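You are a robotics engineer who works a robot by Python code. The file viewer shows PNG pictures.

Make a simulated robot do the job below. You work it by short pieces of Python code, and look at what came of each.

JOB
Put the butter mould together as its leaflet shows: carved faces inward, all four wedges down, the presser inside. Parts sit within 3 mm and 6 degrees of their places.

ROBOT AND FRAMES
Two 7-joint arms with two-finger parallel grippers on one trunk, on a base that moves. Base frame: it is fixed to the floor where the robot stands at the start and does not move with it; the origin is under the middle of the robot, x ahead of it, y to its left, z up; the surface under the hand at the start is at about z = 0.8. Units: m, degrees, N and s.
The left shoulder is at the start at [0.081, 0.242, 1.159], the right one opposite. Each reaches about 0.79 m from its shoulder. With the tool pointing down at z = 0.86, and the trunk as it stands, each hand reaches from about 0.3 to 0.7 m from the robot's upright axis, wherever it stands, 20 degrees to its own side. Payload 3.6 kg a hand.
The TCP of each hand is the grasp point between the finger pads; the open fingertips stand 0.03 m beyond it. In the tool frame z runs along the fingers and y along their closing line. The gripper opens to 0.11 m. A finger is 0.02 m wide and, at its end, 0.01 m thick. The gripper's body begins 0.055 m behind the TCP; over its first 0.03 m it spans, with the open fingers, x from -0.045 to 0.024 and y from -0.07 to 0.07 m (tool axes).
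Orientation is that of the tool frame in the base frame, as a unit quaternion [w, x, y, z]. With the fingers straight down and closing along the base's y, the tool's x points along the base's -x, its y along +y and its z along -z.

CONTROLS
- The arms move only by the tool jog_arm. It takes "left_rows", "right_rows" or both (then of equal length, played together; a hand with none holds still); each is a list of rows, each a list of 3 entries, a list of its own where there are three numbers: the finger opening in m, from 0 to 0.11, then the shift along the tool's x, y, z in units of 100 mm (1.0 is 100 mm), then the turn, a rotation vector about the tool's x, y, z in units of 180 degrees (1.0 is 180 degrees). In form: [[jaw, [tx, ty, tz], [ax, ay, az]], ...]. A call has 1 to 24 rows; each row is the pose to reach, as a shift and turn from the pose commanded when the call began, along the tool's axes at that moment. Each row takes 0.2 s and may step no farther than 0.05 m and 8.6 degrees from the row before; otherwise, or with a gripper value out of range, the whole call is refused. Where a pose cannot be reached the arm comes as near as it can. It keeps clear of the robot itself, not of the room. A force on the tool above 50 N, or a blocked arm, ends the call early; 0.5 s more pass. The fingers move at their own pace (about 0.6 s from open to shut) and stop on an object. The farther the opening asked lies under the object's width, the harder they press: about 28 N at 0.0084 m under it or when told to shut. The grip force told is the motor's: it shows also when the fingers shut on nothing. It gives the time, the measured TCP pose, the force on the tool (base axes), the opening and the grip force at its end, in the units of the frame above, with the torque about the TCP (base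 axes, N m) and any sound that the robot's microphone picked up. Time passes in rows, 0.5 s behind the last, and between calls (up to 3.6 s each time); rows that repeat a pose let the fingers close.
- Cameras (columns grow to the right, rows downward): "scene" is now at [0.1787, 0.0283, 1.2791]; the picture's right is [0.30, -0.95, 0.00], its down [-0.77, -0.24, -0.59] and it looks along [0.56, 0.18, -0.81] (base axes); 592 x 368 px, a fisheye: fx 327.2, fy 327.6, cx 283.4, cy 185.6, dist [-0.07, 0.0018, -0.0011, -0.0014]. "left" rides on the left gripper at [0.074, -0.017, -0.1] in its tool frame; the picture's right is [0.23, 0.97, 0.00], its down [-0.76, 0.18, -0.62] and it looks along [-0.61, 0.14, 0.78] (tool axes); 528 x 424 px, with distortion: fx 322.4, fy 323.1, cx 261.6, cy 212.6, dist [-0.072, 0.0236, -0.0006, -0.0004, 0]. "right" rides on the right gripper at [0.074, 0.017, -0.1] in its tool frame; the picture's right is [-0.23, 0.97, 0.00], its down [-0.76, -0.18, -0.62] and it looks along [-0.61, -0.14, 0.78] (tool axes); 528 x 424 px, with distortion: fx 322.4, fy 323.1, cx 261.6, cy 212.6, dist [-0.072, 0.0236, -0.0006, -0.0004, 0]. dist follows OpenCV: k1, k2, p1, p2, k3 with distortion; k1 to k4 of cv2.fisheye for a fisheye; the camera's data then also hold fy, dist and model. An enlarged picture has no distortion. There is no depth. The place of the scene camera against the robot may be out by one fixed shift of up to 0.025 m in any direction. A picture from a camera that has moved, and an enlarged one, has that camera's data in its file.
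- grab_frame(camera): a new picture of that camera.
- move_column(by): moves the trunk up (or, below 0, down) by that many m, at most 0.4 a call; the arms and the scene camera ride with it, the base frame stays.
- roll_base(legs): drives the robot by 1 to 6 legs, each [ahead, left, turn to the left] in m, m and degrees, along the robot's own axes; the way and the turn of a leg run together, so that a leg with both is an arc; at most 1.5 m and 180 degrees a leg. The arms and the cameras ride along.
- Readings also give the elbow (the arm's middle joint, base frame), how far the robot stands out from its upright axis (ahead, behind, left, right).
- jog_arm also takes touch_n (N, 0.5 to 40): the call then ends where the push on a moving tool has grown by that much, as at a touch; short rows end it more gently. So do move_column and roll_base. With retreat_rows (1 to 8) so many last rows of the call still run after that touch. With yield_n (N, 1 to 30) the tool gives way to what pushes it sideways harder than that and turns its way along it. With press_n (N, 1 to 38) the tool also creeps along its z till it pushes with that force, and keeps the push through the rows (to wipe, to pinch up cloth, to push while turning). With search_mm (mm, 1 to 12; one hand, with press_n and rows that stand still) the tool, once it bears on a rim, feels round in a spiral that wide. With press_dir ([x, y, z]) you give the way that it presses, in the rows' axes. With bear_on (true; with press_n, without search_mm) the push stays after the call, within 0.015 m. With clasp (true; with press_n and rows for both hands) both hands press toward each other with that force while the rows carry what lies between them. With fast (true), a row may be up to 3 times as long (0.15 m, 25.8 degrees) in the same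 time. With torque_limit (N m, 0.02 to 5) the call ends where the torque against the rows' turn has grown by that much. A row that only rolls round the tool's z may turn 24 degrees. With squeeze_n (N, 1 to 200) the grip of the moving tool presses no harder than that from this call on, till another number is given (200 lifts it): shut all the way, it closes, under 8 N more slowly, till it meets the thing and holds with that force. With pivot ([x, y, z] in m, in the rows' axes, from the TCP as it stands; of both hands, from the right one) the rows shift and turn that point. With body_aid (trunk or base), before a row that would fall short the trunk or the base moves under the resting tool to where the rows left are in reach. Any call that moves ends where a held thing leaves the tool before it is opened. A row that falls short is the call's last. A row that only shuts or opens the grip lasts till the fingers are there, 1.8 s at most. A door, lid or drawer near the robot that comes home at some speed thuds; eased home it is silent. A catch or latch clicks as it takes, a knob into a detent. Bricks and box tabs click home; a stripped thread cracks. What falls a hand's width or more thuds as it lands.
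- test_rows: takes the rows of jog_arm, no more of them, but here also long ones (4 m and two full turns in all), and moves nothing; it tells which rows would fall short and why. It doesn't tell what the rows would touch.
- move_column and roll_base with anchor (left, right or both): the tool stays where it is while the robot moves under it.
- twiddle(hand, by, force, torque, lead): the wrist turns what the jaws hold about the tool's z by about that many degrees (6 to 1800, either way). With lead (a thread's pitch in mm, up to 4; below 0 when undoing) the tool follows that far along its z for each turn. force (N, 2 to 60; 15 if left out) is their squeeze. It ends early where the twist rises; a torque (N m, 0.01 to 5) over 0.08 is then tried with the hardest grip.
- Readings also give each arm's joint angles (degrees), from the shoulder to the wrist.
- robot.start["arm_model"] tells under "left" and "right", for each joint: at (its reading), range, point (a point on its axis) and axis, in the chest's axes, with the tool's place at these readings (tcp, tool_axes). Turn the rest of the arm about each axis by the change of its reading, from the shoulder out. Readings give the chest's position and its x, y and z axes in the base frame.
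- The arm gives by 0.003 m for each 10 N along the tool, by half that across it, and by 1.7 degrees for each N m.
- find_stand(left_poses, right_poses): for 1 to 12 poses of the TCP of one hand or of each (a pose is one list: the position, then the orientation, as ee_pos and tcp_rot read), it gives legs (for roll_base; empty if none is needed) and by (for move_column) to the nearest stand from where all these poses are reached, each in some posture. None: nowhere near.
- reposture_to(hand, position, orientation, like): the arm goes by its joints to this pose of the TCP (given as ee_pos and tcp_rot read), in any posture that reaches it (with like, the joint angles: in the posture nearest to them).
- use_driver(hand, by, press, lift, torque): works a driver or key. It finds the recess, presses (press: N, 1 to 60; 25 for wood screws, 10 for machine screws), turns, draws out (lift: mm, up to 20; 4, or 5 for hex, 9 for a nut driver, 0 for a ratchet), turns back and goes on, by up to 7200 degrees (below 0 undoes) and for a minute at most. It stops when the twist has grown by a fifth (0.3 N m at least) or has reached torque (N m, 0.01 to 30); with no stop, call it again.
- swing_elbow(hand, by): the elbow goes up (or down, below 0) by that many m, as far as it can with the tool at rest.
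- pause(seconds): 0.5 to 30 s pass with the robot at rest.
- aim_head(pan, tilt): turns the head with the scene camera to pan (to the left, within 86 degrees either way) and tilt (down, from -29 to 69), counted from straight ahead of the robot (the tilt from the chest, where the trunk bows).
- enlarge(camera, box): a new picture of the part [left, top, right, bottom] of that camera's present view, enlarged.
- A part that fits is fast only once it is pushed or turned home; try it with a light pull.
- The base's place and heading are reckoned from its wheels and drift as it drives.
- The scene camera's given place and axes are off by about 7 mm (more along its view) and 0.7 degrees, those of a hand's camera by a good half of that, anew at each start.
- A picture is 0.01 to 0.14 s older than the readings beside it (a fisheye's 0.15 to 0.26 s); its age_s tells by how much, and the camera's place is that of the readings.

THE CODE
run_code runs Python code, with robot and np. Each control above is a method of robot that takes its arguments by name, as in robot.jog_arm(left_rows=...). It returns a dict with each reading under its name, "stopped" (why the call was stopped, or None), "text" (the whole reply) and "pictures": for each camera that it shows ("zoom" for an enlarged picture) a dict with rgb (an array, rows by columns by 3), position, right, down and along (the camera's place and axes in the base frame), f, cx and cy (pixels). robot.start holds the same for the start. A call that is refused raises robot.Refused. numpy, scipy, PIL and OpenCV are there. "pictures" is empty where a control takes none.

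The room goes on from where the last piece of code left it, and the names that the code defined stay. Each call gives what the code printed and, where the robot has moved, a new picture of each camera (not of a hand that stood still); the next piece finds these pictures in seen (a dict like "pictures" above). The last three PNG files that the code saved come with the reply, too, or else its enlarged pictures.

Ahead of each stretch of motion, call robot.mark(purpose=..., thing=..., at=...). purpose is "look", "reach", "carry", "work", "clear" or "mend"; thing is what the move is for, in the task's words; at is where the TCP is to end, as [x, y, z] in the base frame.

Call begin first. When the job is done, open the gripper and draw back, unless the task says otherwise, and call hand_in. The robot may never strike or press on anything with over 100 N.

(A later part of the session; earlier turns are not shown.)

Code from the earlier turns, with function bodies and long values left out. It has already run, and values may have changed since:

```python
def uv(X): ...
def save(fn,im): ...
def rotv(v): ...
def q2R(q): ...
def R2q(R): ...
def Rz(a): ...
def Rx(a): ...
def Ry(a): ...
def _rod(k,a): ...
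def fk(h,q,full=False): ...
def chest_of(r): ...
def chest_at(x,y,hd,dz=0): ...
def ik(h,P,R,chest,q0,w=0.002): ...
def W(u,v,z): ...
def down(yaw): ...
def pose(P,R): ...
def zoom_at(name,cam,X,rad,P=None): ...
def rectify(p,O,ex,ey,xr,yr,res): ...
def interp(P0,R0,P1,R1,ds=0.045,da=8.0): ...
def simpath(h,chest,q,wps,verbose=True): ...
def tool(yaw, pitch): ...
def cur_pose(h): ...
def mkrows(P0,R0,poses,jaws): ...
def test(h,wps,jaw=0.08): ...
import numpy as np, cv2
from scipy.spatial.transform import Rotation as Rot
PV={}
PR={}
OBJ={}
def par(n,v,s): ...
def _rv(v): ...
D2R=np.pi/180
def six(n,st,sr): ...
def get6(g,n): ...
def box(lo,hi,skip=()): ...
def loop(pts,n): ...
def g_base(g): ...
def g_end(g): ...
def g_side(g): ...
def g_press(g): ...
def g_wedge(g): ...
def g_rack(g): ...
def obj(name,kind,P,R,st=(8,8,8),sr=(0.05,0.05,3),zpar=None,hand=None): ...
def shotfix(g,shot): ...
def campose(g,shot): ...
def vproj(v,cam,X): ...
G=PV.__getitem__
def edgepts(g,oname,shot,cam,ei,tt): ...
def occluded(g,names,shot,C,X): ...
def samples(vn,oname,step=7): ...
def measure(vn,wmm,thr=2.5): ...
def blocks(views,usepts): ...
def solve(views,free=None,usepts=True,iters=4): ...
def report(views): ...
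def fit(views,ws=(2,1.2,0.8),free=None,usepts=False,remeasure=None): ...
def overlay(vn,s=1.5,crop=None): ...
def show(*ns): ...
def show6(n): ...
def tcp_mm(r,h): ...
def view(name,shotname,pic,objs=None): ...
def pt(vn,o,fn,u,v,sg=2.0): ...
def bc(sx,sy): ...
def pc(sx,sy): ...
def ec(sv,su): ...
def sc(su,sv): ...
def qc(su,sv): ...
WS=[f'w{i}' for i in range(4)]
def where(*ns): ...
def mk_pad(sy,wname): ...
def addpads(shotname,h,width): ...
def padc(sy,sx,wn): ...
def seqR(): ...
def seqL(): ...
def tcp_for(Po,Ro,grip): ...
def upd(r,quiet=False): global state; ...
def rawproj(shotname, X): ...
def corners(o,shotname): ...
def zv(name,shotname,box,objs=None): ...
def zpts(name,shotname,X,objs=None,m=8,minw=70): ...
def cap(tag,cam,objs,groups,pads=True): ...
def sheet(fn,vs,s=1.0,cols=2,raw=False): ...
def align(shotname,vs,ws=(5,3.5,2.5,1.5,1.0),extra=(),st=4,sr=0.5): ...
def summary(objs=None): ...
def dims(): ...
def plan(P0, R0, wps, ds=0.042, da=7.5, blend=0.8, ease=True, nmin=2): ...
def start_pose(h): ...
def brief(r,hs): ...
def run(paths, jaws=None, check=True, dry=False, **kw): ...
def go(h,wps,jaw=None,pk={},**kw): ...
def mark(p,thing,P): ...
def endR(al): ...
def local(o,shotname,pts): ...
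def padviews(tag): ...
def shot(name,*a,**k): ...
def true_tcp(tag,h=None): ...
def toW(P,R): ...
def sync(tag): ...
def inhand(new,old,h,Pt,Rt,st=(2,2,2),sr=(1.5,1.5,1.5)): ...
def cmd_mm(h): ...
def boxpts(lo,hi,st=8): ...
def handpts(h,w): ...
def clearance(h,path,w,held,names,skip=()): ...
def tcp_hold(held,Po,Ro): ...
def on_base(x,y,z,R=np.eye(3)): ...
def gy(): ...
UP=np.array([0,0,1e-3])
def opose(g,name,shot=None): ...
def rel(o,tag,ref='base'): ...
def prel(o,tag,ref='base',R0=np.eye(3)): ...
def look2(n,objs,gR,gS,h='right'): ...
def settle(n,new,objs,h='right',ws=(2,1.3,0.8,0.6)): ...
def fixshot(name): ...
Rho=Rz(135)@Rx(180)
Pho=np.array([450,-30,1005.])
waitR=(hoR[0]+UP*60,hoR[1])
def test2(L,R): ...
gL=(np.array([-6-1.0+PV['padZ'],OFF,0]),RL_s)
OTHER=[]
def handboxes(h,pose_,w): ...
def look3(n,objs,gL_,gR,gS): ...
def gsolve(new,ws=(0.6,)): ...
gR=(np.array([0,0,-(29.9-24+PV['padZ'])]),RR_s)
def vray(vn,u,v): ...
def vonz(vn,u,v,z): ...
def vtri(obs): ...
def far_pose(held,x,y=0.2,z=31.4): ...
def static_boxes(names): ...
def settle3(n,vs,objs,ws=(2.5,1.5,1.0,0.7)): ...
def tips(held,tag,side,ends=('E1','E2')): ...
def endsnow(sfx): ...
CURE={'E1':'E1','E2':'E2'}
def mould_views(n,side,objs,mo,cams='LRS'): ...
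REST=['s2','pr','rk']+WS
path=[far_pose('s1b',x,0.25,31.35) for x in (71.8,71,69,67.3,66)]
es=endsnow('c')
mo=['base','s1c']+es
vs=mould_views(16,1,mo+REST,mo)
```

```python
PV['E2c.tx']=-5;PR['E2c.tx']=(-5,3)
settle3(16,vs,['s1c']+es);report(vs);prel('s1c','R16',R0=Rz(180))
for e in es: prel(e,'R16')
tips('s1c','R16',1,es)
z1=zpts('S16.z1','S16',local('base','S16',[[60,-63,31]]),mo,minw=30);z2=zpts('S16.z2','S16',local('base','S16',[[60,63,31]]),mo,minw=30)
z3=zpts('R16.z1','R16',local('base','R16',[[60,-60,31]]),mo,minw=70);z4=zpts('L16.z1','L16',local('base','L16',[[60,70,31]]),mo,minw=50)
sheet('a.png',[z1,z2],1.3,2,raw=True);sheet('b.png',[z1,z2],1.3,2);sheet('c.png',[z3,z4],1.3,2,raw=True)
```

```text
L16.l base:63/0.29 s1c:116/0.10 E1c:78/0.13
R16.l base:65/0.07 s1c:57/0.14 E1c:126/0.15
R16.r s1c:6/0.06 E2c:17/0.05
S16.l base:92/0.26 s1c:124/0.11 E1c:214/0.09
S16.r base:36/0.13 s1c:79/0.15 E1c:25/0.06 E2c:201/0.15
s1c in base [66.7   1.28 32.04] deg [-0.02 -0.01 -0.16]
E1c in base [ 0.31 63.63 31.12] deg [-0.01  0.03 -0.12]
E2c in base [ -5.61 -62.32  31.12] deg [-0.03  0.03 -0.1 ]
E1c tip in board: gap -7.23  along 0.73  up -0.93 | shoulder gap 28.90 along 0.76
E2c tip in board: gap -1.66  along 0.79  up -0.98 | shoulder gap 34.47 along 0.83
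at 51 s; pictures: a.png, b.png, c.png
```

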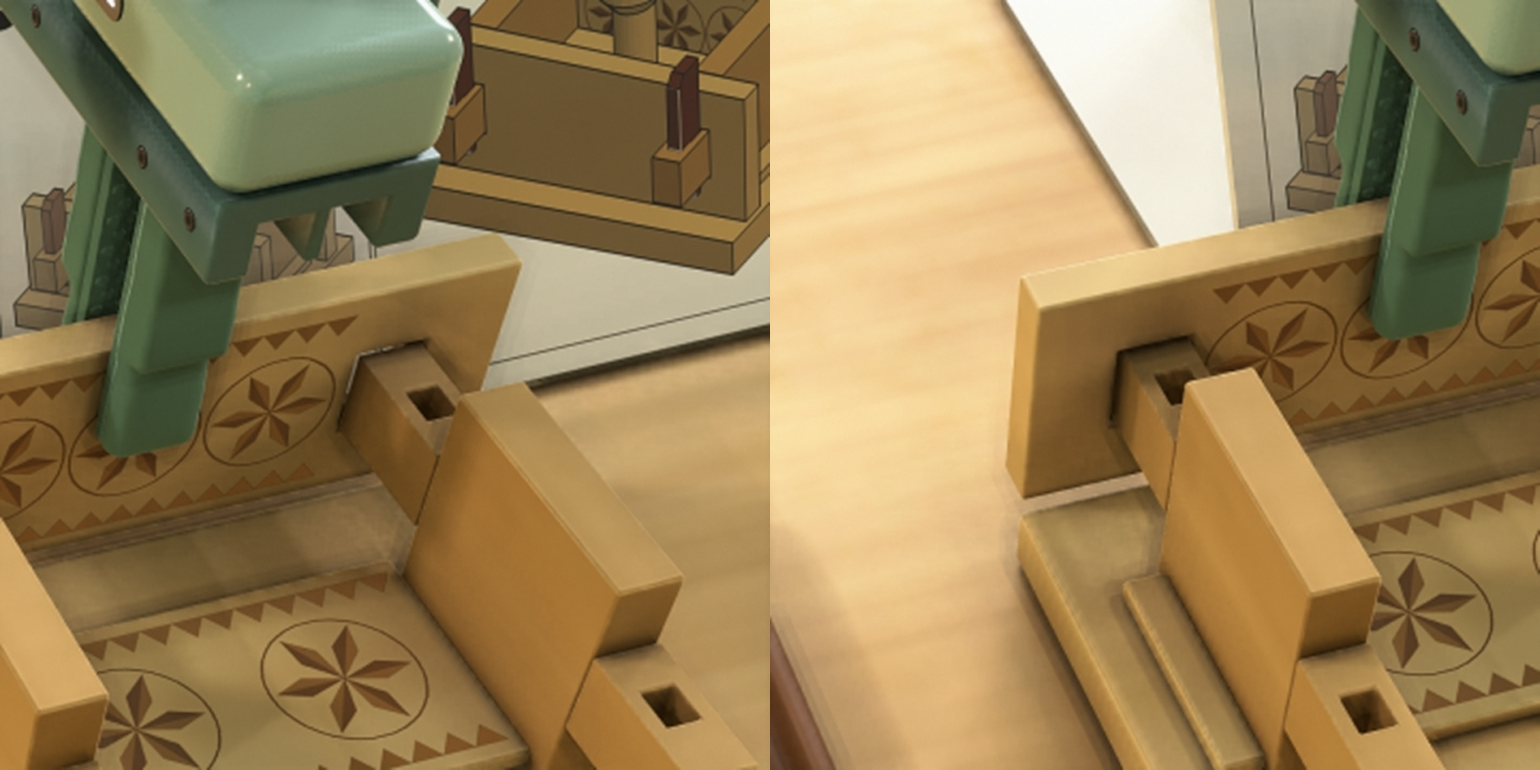

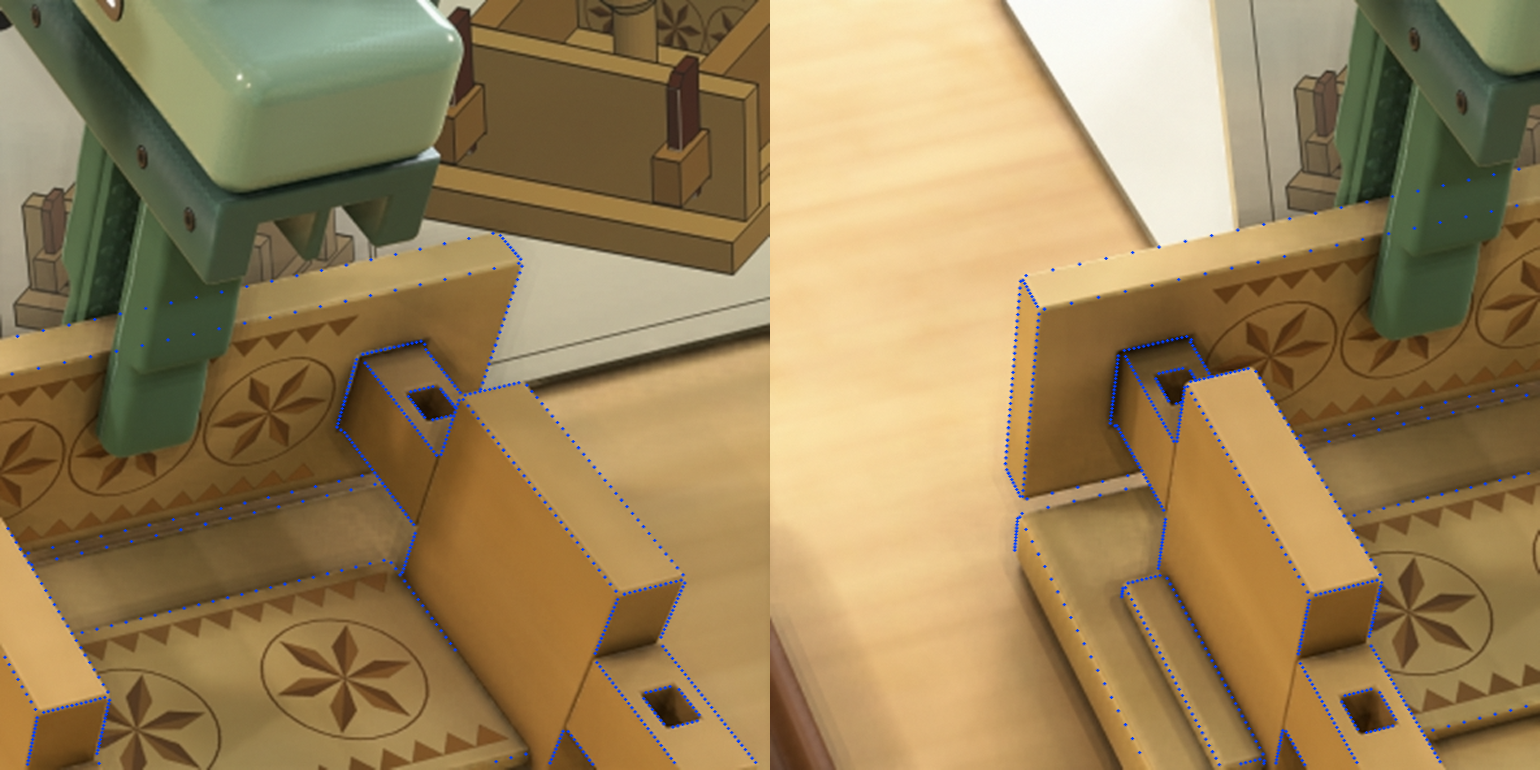

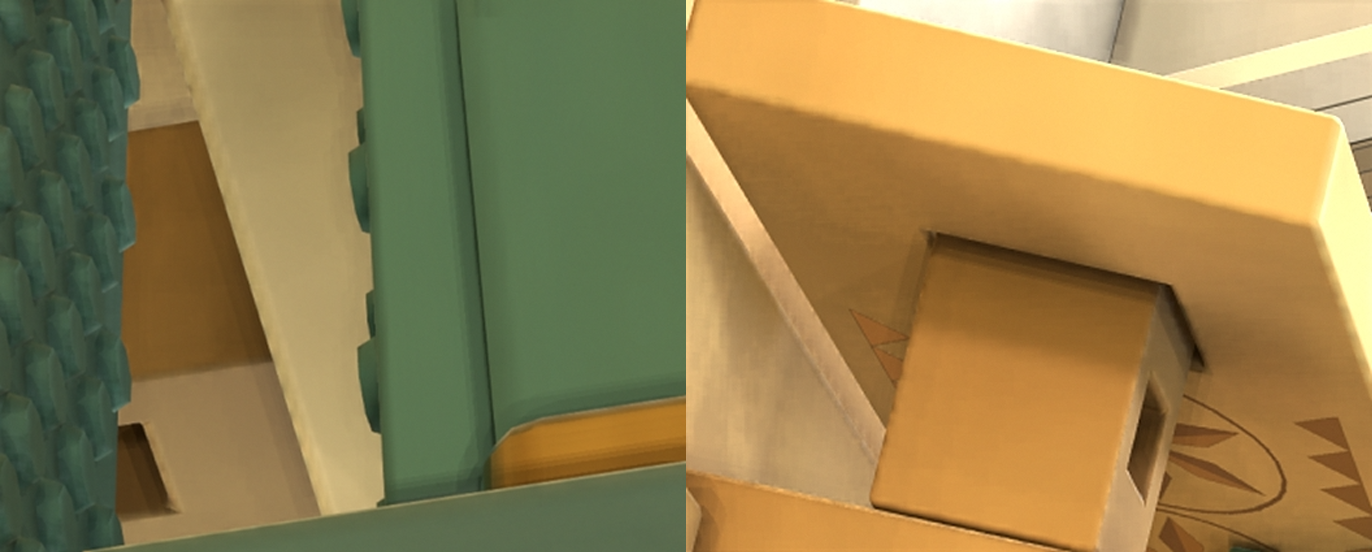

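```python
sync('R16')
mark('mend','first side board',far_pose('s1c',66.7)[0])
a=far_pose('s1c',66.7,0.4,31.1)
r=run({'right':[a,a]})
def basenow(sfx):
    global BASE
    P,R=opose(G,BASE);P[2]=0;BASE='base'+sfx;obj(BASE,'base',P,R,st=(0.7,0.7,0),sr=(0,0,0.3),zpar=lambda g:g('zT')+g('bH'));return BASE
BASE='base'
def on_base(x,y,z,R=np.eye(3)):
    P,Rb=opose(G,BASE);return P+Rb@np.array([x,y,z]),Rb@R
def check(n,held,prev,side,extra=(),R0=Rz(180),wide=None):
    global vs,es,mo
    es=endsnow(str(n));b=basenow(str(n));inhand(held,prev,'right',np.zeros(3),np.eye(3),st=(0.2,0.05,0.2),sr=(0.1,0.2,0.1));mo=[b,held]+es+list(extra)
    vs=mould_views(n,side,mo+REST,mo)
    v=zpts(f'S{n}.t',f'S{n}',corners('pr',f'S{n}'),['pr']);vs2=vs+[v]
    for k in 'xyz': PR[f'S{n}.t'+k]=(0,0.25)
    settle3(n,vs2,[held,b]+es+list(extra),ws=wide or (2.5,1.5,1.0,0.7));report(vs);prel(held,f'R{n}',b,R0=R0)
    for e in es+list(extra): prel(e,f'R{n}',b)
    prel(b,f'R{n}','base');tips(held,f'R{n}',side,es)
check(17,'s1d','s1c',1)
```

```text
sync [0.71 0.85 0.52] [-0.05 -0.01 -0.12]
right t 51.6 uvz [ 594.7 -324.7  883. ] F(uvz) [-0.6  0.3  0.1] T [ 0.01 -0.01  0.  ] w 0.0116 grip 28.1 q [105.2, 38.5, -116.8, 68.9, -101.0, 83.0, -85.5]
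  > right joints allow a turn about the tool's z of: [260.0, -80.0]
  off aim mm [0.64 1.04 1.49] deg [-0.06 -0.07  0.33]
L17.l base17:88/0.25 s1d:116/0.09 E117:75/0.13
R17.l base17:84/0.12 s1d:58/0.16 E117:128/0.16
R17.r base17:12/0.01 s1d:6/0.11 E217:17/0.06
S17.l base17:114/0.33 s1d:118/0.16 E117:215/0.09
S17.r base17:61/0.16 s1d:78/0.17 E117:25/0.06 E217:197/0.17
s1d in base17 [66.68  0.4  31.26] deg [-0.07  0.01  0.47]
E117 in base17 [ 0.18 63.63 31.12] deg [-0.01  0.03  0.13]
E217 in base17 [ -5.56 -62.48  31.12] deg [-0.03  0.04  0.05]
base17 in base [ 0.2  -0.03  0.  ] deg [ 0.    0.   -0.31]
E117 tip in board: gap -7.81  along -0.43  up -0.10 | shoulder gap 28.32 along -0.65
E217 tip in board: gap -1.04  along -0.17  up -0.26 | shoulder gap 35.09 along -0.43
at 52 s; pictures: scene, 265_zoom.png, 266_zoom.png, 267_zoom.png
```

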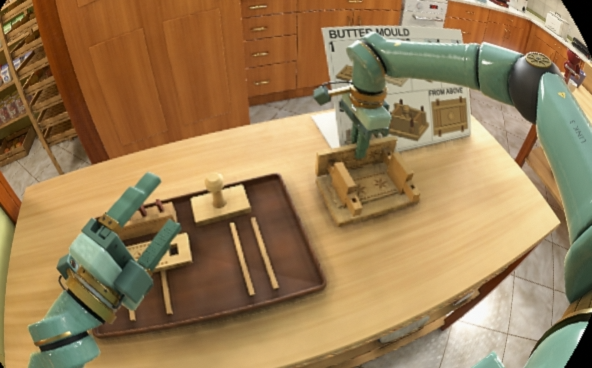

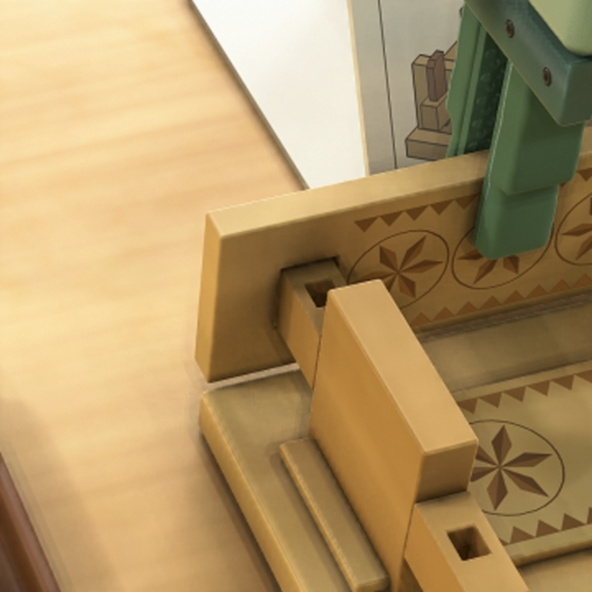

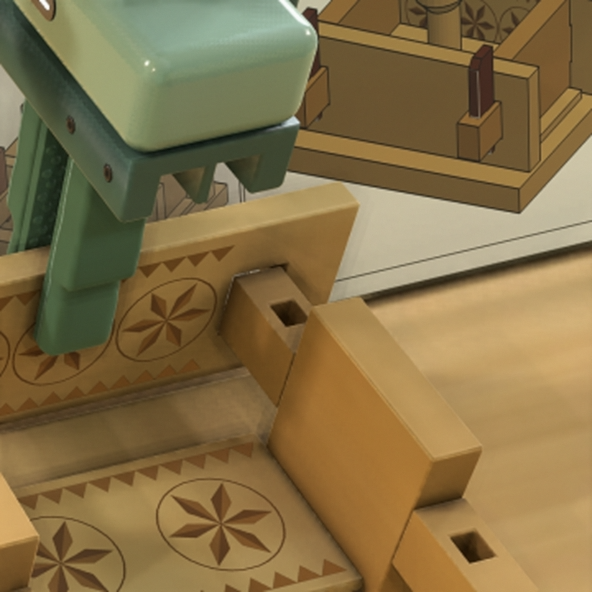

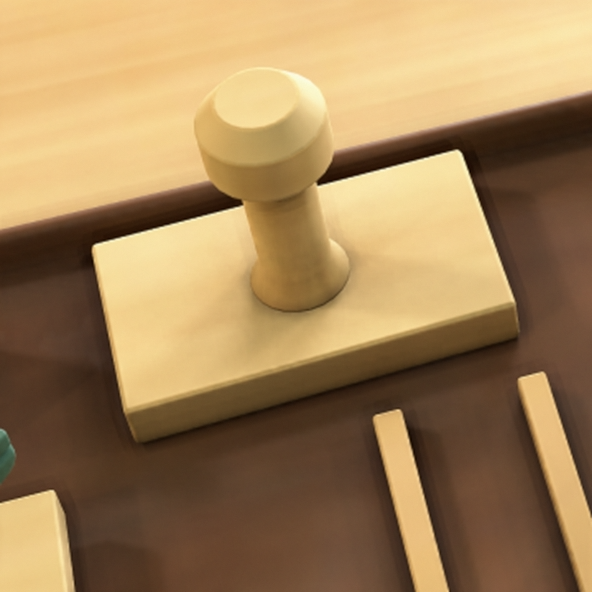

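```python
sync('R17')
mark('work','first side board',far_pose('s1d',38)[0])
path=[far_pose('s1d',x,0.6,31.5) for x in (65.5,63,60.5,58,56.5)]
r=run({'right':path})
check(18,'s1e','s1d',1)
sheet('b.png',[vs[0],vs[3],vs[4]],0.9,3)
```

```text
sync [ 0.16 -0.13  0.19] [-0.06  0.    0.11]
right t 53.0 uvz [ 583.3 -325.1  882.3] F(uvz) [-0.2 -0.3  0.3] T [0.03 0.   0.01] w 0.0116 grip 28.3 q [106.0, 40.5, -117.1, 73.0, -102.0, 82.6, -82.7]
  > right joints allow a turn about the tool's z of: [260.0, -90.0]
  off aim mm [-0.72  0.17  0.35] deg [-0.16 -0.13  0.02]
L18.l base18:62/0.32 s1e:111/0.13 E118:60/0.14
R18.l base18:60/0.17 s1e:27/0.08 E118:134/0.16
R18.r base18:5/0.02 s1e:6/0.06 E218:27/0.07
S18.l base18:90/0.33 s1e:122/0.15 E118:198/0.11
S18.r base18:45/0.13 s1e:75/0.17 E118:25/0.11 E218:184/0.20
s1e in base18 [56.07  1.39 32.14] deg [-0.1  -0.03  0.24]
E118 in base18 [ 0.07 63.71 31.12] deg [-0.01  0.02  0.16]
E218 in base18 [ -5.45 -62.41  31.12] deg [-0.04  0.04  0.09]
base18 in base [ 0.18 -0.23  0.  ] deg [ 0.    0.   -0.45]
E118 tip in board: gap -18.06  along 0.48  up -0.95 | shoulder gap 18.07 along 0.43
E218 tip in board: gap -12.00  along 0.77  up -1.19 | shoulder gap 24.13 along 0.68
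at 53 s; pictures: scene, right, b.png
```

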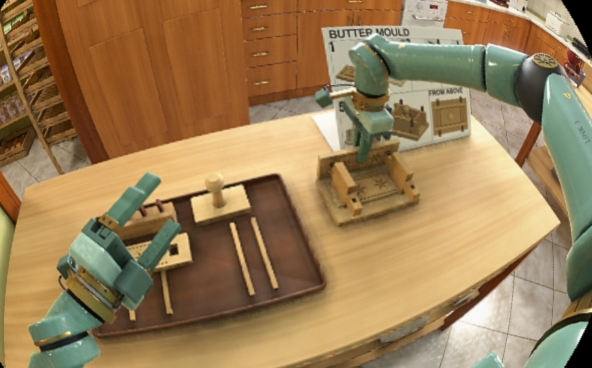

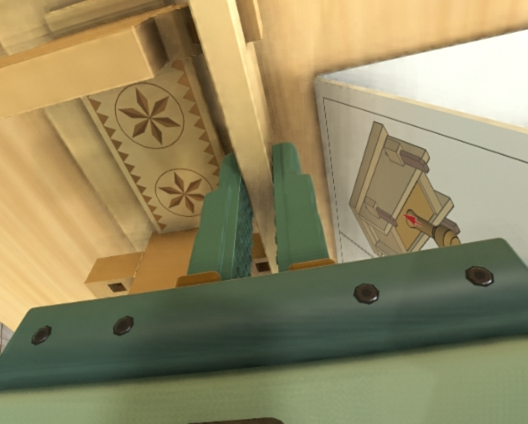

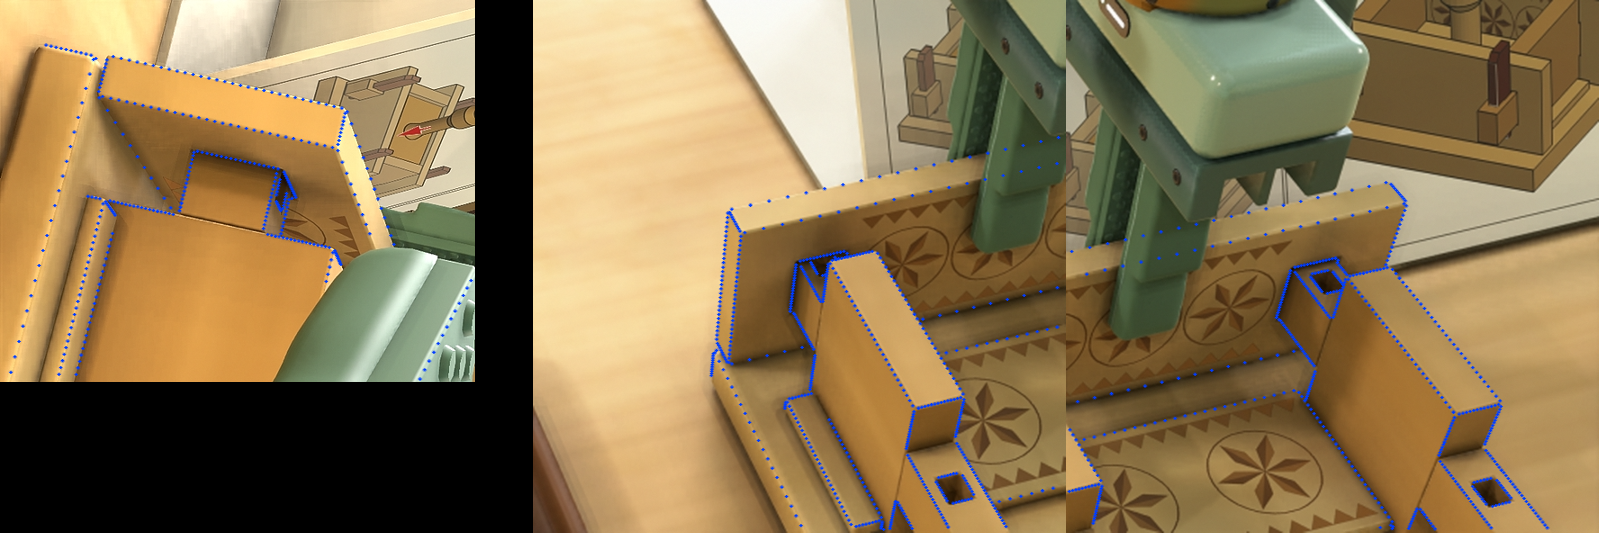

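```python
sync('R18')
path=[far_pose('s1e',x,0.6,31.25) for x in (54.5,51,47,43.5,40.5,38.8,38.0)]
r=run({'right':path})
check(19,'s1f','s1e',1)
sheet('b.png',[vs[1],vs[3],vs[4]],0.9,3)
```

```text
sync [-0.49 -0.11  0.39] [-0.13  0.04  0.11]
right t 54.7 uvz [ 564.1 -324.1  880.8] F(uvz) [ 1.1  0.4 -0.1] T [ 0.05 -0.11  0.03] w 0.0116 grip 28.3 q [107.0, 43.7, -117.5, 79.3, -103.7, 81.8, -78.7]
  > right joints allow a turn about the tool's z of: [260.0, -90.0]
  off aim mm [-1.37  1.2  -0.64] deg [ 0.08 -0.31 -0.16]
L19.l base19:61/0.17 s1f:87/0.13 E119:64/0.08
R19.l base19:36/0.16 s1f:27/0.18 E119:70/0.16
R19.r s1f:5/0.12 E219:8/0.70
S19.l base19:72/0.38 s1f:104/0.14 E119:189/0.12
S19.r base19:49/0.19 s1f:56/0.22 E119:24/0.03 E219:163/0.19
s1f in base19 [37.76  1.15 31.82] deg [-0.12 -0.26 -0.23]
E119 in base19 [ 0.1  63.88 31.12] deg [-0.01  0.02  0.19]
E219 in base19 [ -4.33 -62.63  31.12] deg [-0.04  0.04  0.03]
base19 in base [ 0.36 -0.42  0.  ] deg [ 0.    0.   -0.49]
E119 tip in board: gap -35.87  along -0.13  up -0.73 | shoulder gap 0.26 along 0.13
E219 tip in board: gap -31.95  along 0.70  up -1.00 | shoulder gap 4.17 along 0.87
at 55 s; pictures: scene, right, b.png
```

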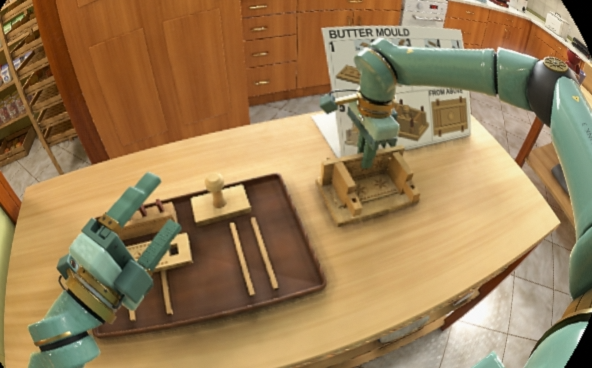

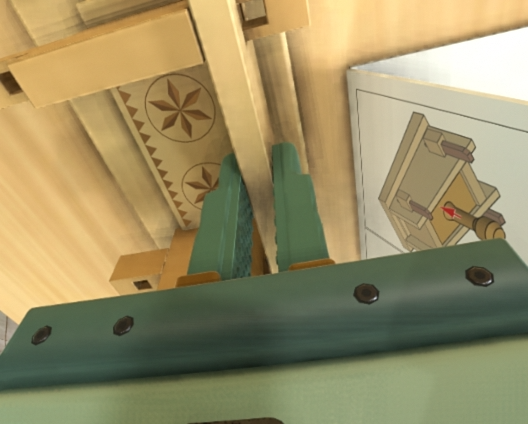

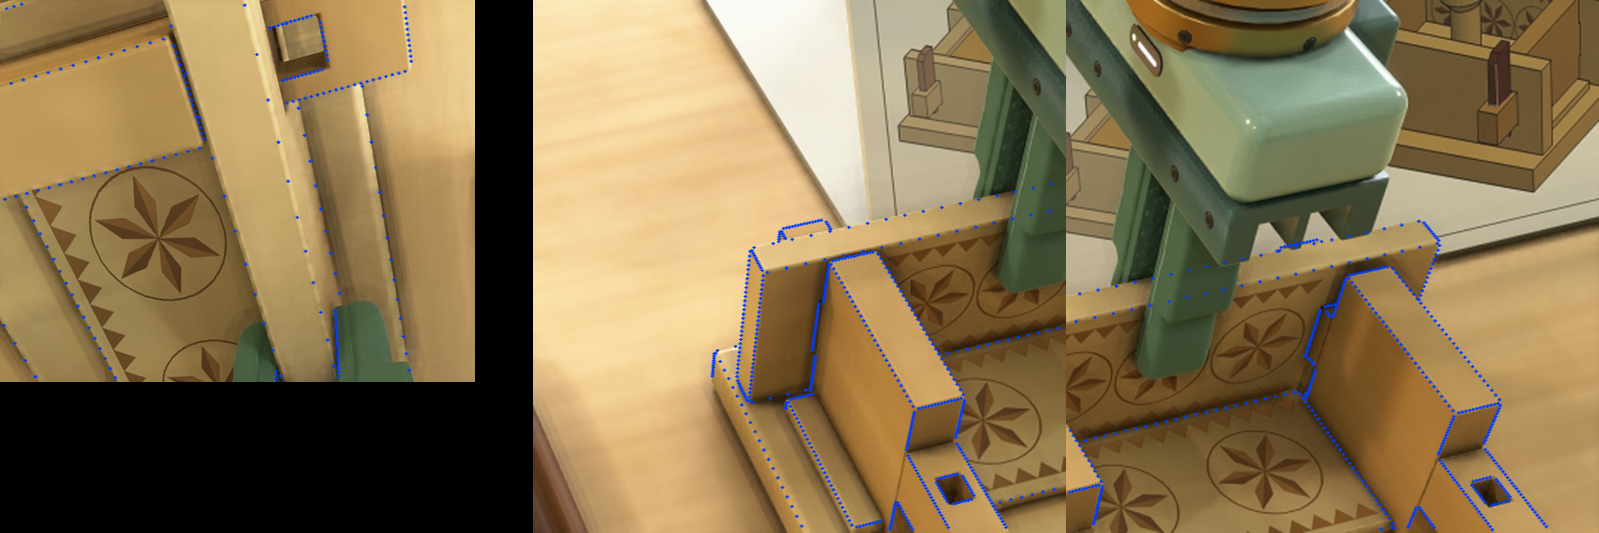

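```python
sync('R19')
p,r_=rel('s1f','R19',BASE)
tgt=far_pose('s1f',p[0]+0.1,p[1]-0.3,31.1)
P,R=opose(G,'s1f','R19');P[2]=0;obj('F','side',P,R,st=(1.5,1,0),sr=(0.02,0.02,0.7),zpar=lambda g:g('zE'))
P,R=on_base(0,0,0,Rz(180));OBJ['F']['R']=R
MO=[BASE,'F']+es
s2g=tcp_for(*opose(G,'s2'),gL);preL=(s2g[0]+UP*55,s2g[1])
PL,RL=start_pose('left');rv=Rot.from_matrix(preL[1]@RL.T).as_rotvec()
pL=plan(PL,RL,[((PL+preL[0])/2+UP*25,rotv(rv*0.6)@RL),(preL[0]+UP*25,preL[1]),preL])
pR=plan(*tgt,[(tgt[0]+UP*75,tgt[1]),waitR])
OTHER[:]=[];clearance('right',pR,0.04,None,MO+REST);clearance('left',pL,0.08,None,MO+REST)
mark('clear','first side board',waitR[0])
r=run({'right':[tgt,tgt,tgt]+pR,'left':[(PL,RL)]*3+pL},{'right':[0,0,0.032]+[0.032]*3+[0.04]*(len(pR)-3),'left':[0.08]*3+[0.08]*3+[0.076]})
vL,vR,vS=look3(20,MO+REST,[['s2'],WS+['rk']],[[es[0],BASE,'F']],[[es[0],BASE,'F'],[es[1],BASE,'F'],['pr','s2']])
settle3(20,vL+vR+vS,['F',BASE]+es);report(vL+vR+vS)
for e in es+['F']: prel(e,'S20',BASE,R0=Rz(180) if e=='F' else np.eye(3))
prel(BASE,'S20','base');tips('F','S20',1,es)
sheet('a.png',[vL[0],vR[0]],1.2);sheet('b.png',vS[:2],1.2)
```

```text
sync [-0.27  0.23  0.42] [ 0.33 -0.37 -0.51]
rows 12 clear: [('fing/F', (14.2, 0))]
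rows 16 clear: [('fing/w0', (22.2, 15)), ('fing/rk', (26.0, 15)), ('fing/w1', (27.6, 15))]
right t 59.1 uvz [ 448.8  -30.  1101.2] F(uvz) [ 0.4 -0.2  0.5] T [ 0.03  0.01 -0.03] w 0.0408 grip 0.0 q [128.7, 15.4, -100.6, 95.0, -95.0, 104.1, -3.1]
left t 59.1 uvz [512.  183.4 895.5] F(uvz) [1.1 0.4 0.1] T [0.01 0.01 0.05] w 0.0762 grip 0.1 q [66.0, 34.3, -55.5, 98.8, 113.5, -134.0, 10.9]
  > left joints allow a turn about the tool's z of: [200.0, -170.0]
  > right joints allow a turn about the tool's z of: [200.0, -170.0]
  off aim mm [-1.17 -0.02  0.18] deg [-0.3   0.28  0.58]
  off aim mm [ 1.35 -0.17 -1.69] deg [-0.44 -0.17 -0.22]
L20.s2 s2:148/0.09
L20.w0 w0:64/0.14 w2:29/0.15 w3:4/0.14 rk:84/0.07
R20.E119 E119:111/0.16 base19:125/0.21 F:64/0.18
S20.E119 E119:161/0.12 base19:179/0.21 F:128/0.14
S20.E219 E219:140/0.13 base19:178/0.21 F:128/0.14
S20.pr pr:64/0.17 s2:138/0.05
E119 in base19 [ 0.47 63.29 31.12] deg [-0.    0.03 -0.67]
E219 in base19 [ -5.84 -62.63  31.12] deg [-0.04  0.04 -0.49]
F in base19 [38.01 -0.79 31.12] deg [ 0.01  0.   -0.54]
base19 in base [-0.08 -0.02  0.  ] deg [0.   0.   0.03]
E119 tip in board: gap -35.65  along -0.62  up -0.05 | shoulder gap 0.48 along -0.71
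E219 tip in board: gap -30.52  along -0.75  up -0.04 | shoulder gap 5.61 along -0.72
at 59 s; pictures: scene, right, left, a.png, b.png
```

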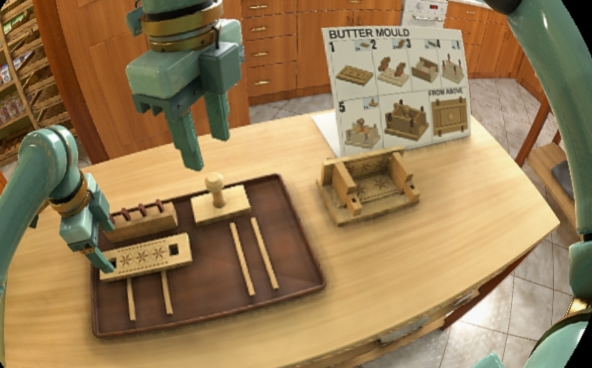

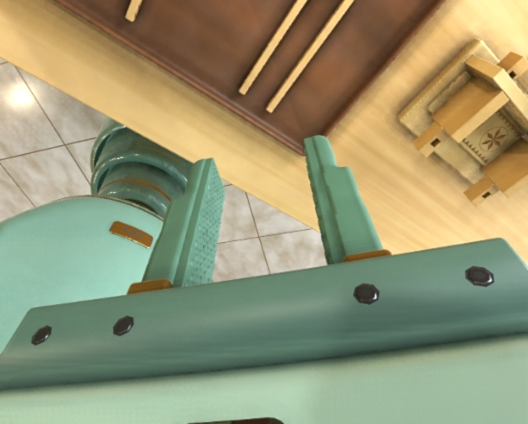

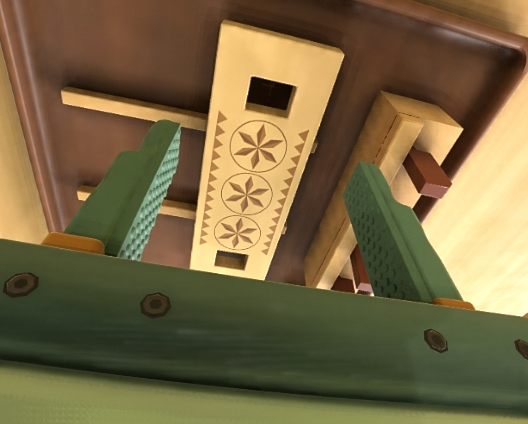

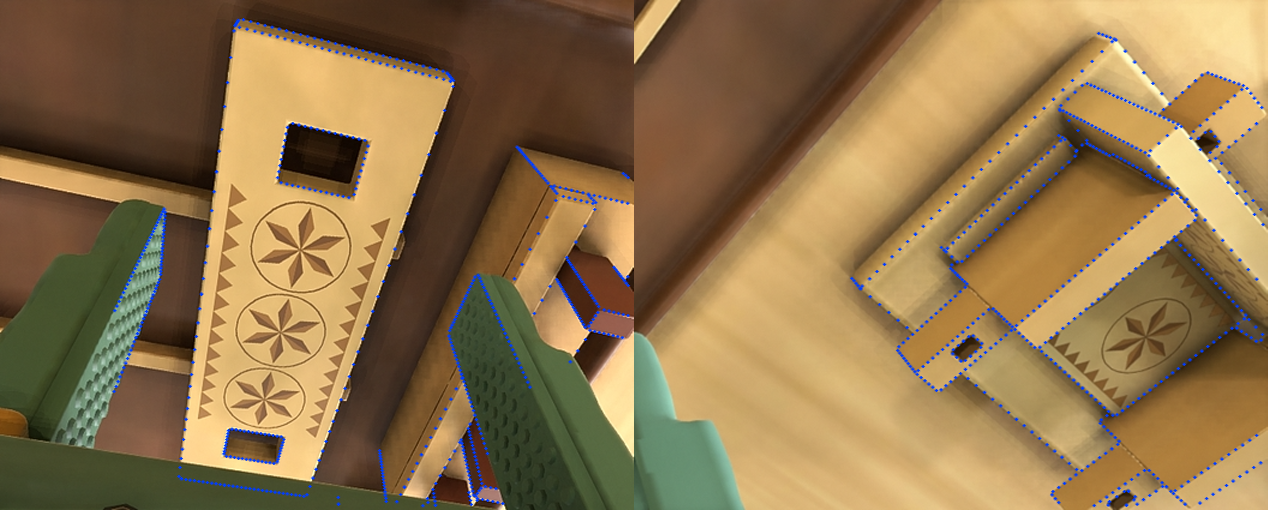

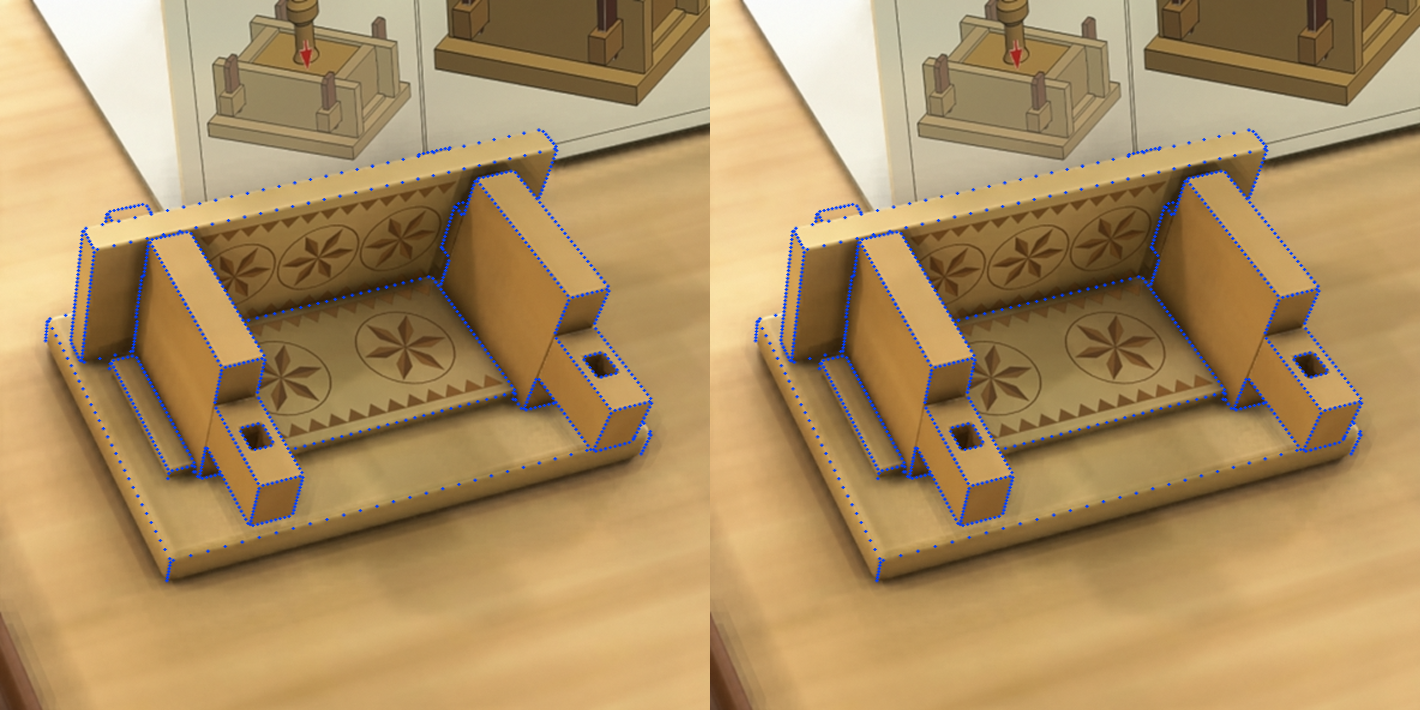

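```python
sync('L20');sync('R20')
s2g=tcp_for(*opose(G,'s2'),gL);s2g=(s2g[0]+UP*0.8,s2g[1])
path=plan(*start_pose('left'),[(s2g[0]+UP*25,s2g[1]),s2g],ds=0.02,blend=0.4);n=len(path)
clearance('left',path,0.076,None,MO+REST)
mark('reach','second side board',s2g[0])
r=run({'left':path+[s2g]*2},{'left':list(np.linspace(0.076,0.07,n))+[0.07,0.047]})
assert 0.058<r['left_width']<0.061 and not r['stopped']
inhand('s2h','s2','left',*cmd_mm('left'))
REST=['pr','rk']+WS
vL=cap('L21','left',MO+REST+['s2h'],['s2h',['rk']+WS])
fit(vL,ws=(2.5,1.5,0.8,0.6),free=lambda k:k.split('.')[0] in ('s2h','L21'));report(vL);show6('s2h');sync('L21')
OTHER[:]=handboxes('right',start_pose('right'),0.04)
P0,R0=start_pose('left')
hoL=tcp_hold('s2h',Pho,Rho)
rv=Rot.from_matrix(hoL[1]@R0.T).as_rotvec()
mid=(P0*0.55+hoL[0]*0.45+UP*60+W(-0.015,0,0),rotv(rv*0.55)@R0)
path=plan(P0,R0,[(P0+UP*75+W(-0.008,0,0),R0),mid,(hoL[0]-0.03*hoL[1][:,2]-UP*8,rotv(rv*0.93)@R0),hoL])
clearance('left',path[1:],0.06,'s2h',MO+REST)
```

```text
sync [ 1.49 -0.07 -1.73] [-0.39 -0.11 -0.23]
sync [-1.42 -1.08  0.22] [-0.36  0.35  0.65]
rows 5 clear: [('fing/rk', (5.1, 4)), ('fing/tray', (6.9, 4)), ('fing/s2', (8.1, 4)), ('fing/table', (11.9, 4)), ('fing/w0', (15.2, 4)), ('fing/w1', (22.4, 1)), ('body/w0', (26.1, 4)), ('body/w1', (26.1, 4)), ('body/w2', (31.4, 4))]
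left t 61.1 uvz [510.6 184.2 844.2] F(uvz) [0.2 0.3 0.3] T [ 0.02 -0.03 -0.02] w 0.059 grip 28.1 q [58.3, 31.8, -52.8, 95.8, 102.9, -130.0, 4.8]
  > left joints allow a turn about the tool's z of: [180.0, -170.0]
  off aim mm [-0.05  0.69  1.21] deg [0.19 0.13 0.2 ]
L21.s2h s2h:109/0.05
L21.rk rk:88/0.08 w0:88/0.09 w1:9/0.05
s2h.tx=-0.10(0.06) s2h.ty=-0.56(0.10) s2h.tz=0.14(0.37) s2h.rx=0.03(0.51) s2h.ry=-0.60(0.29) s2h.rz=0.53(0.09)
sync [-0.13  0.25  0.74] [0.1  0.09 0.15]
rows 16 clear: []
at 61 s; pictures: scene, left, 308_zoom.png, 309_zoom.png
```

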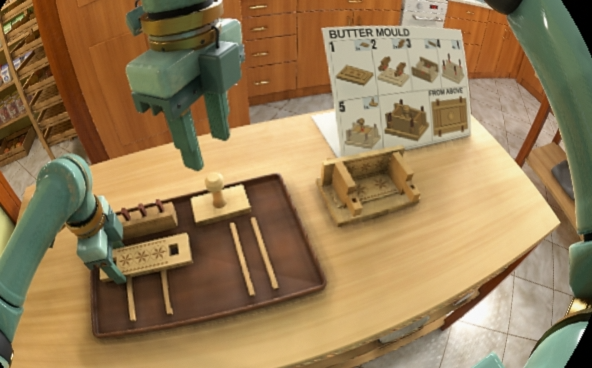

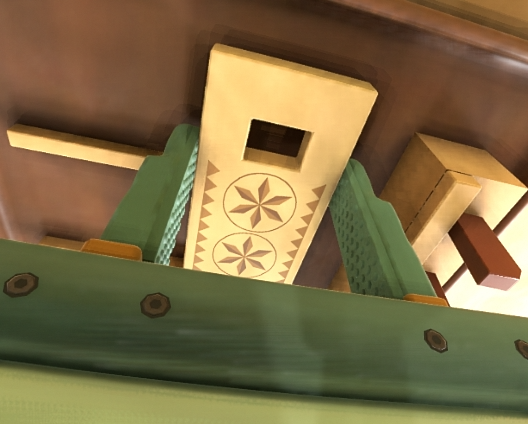

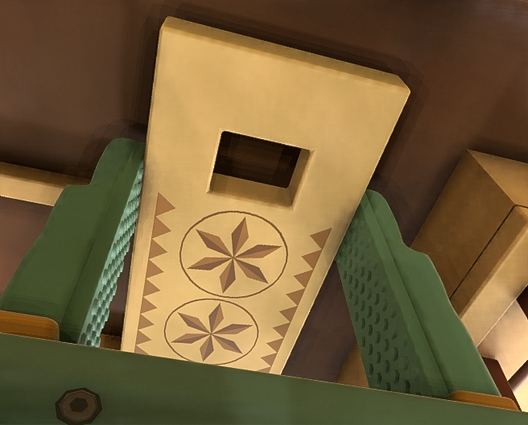

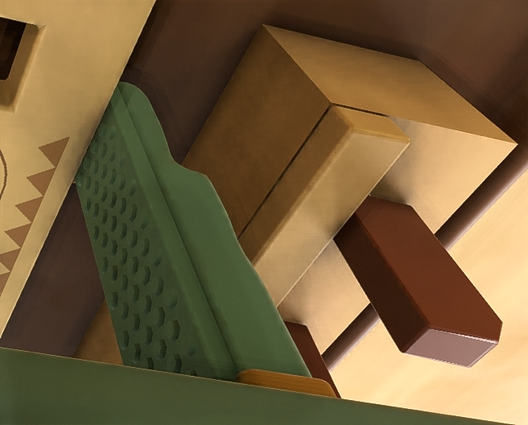

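```python
mark('carry','second side board',hoL[0])
r=run({'left':path})
assert not r['stopped']
inhand('s2g','s2h','left',np.zeros(3),np.eye(3),st=(0.7,0.3,0.7),sr=(0.5,1.5,0.5))
vL,vR,vS=look3(22,MO+REST+['s2g'],[['s2g'],[es[0],'F',BASE]],[['s2g'],[es[0],BASE,'F']],[['s2g'],[BASE,'F']+es])
fit(vL+vR+vS,ws=(3,2,1.3,0.8),free=lambda k:k.split('.')[0] in ('s2g','L22','R22','S22'));report(vL+vR+vS);show6('s2g')
sync('R22');sync('L22')
P,R=opose(G,'s2g','L22');print(P,Rot.from_matrix(R@Rho.T).as_rotvec()/D2R)
assert np.linalg.norm(P-Pho)<6
hoR=tcp_for(P,R,gR)
path=plan(*start_pose('right'),[(hoR[0]+UP*30,hoR[1]),hoR],ds=0.022,blend=0.4);n=len(path)
mark('reach','second side board',hoR[0])
r=run({'right':path+[hoR]*2},{'right':list(np.linspace(0.04,0.026,n))+[0.026,0.0]})
print('left F',uv(r['left_contact_force']),r['left_ft_torque'])
```

```text
left t 65.1 uvz [ 464.6   21.1 1003.9] F(uvz) [ 0.5  0.8 -1. ] T [ 0.03 -0.03  0.01] w 0.059 grip 27.4 q [24.3, 28.3, -40.6, 131.5, 17.0, -36.9, -56.1]
  > left joints allow a turn about the tool's z of: [250.0, -120.0]
  off aim mm [-2.79 -0.56 -1.19] deg [ 0.14 -0.33 -0.03]
L22.s2g s2g:108/0.10
L22.E119 E119:153/0.09 F:84/0.17 base19:115/0.19
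R22.s2g s2g:104/0.21
R22.E119 E119:112/0.15 base19:125/0.20 F:66/0.21
S22.s2g s2g:186/0.15
S22.base19 base19:179/0.21 F:128/0.17 E119:162/0.11 E219:140/0.14
s2g.tx=-0.18(0.06) s2g.ty=0.22(0.07) s2g.tz=0.93(0.14) s2g.rx=-0.09(0.11) s2g.ry=0.44(0.05) s2g.rz=-0.07(0.06)
sync [ 0.56 -0.18 -0.08] [ 0.01  0.05 -0.07]
sync [-1.87 -1.46 -0.55] [ 0.18 -0.28 -0.  ]
[ 448.6686  -32.2386 1004.4299] [ 0.066  -0.2952  0.4355]
right t 67.7 uvz [ 447.2  -31.1 1039.2] F(uvz) [2.4 1.4 1.4] T [ 0.07  0.01 -0.12] w 0.0115 grip 27.9 q [122.0, 16.4, -102.6, 100.0, -99.4, 96.6, 4.7]
  > right joints allow a turn about the tool's z of: [170.0, -170.0]
  off aim mm [-1.25  1.19 -0.44] deg [ 0.07  0.21 -0.52]
left F [-0.9604 -1.3739 -1.9   ] [0.11, -0.06, 0.01]
at 68 s; pictures: scene, right, left, 319_zoom.png, 320_zoom.png, 321_zoom.png
```

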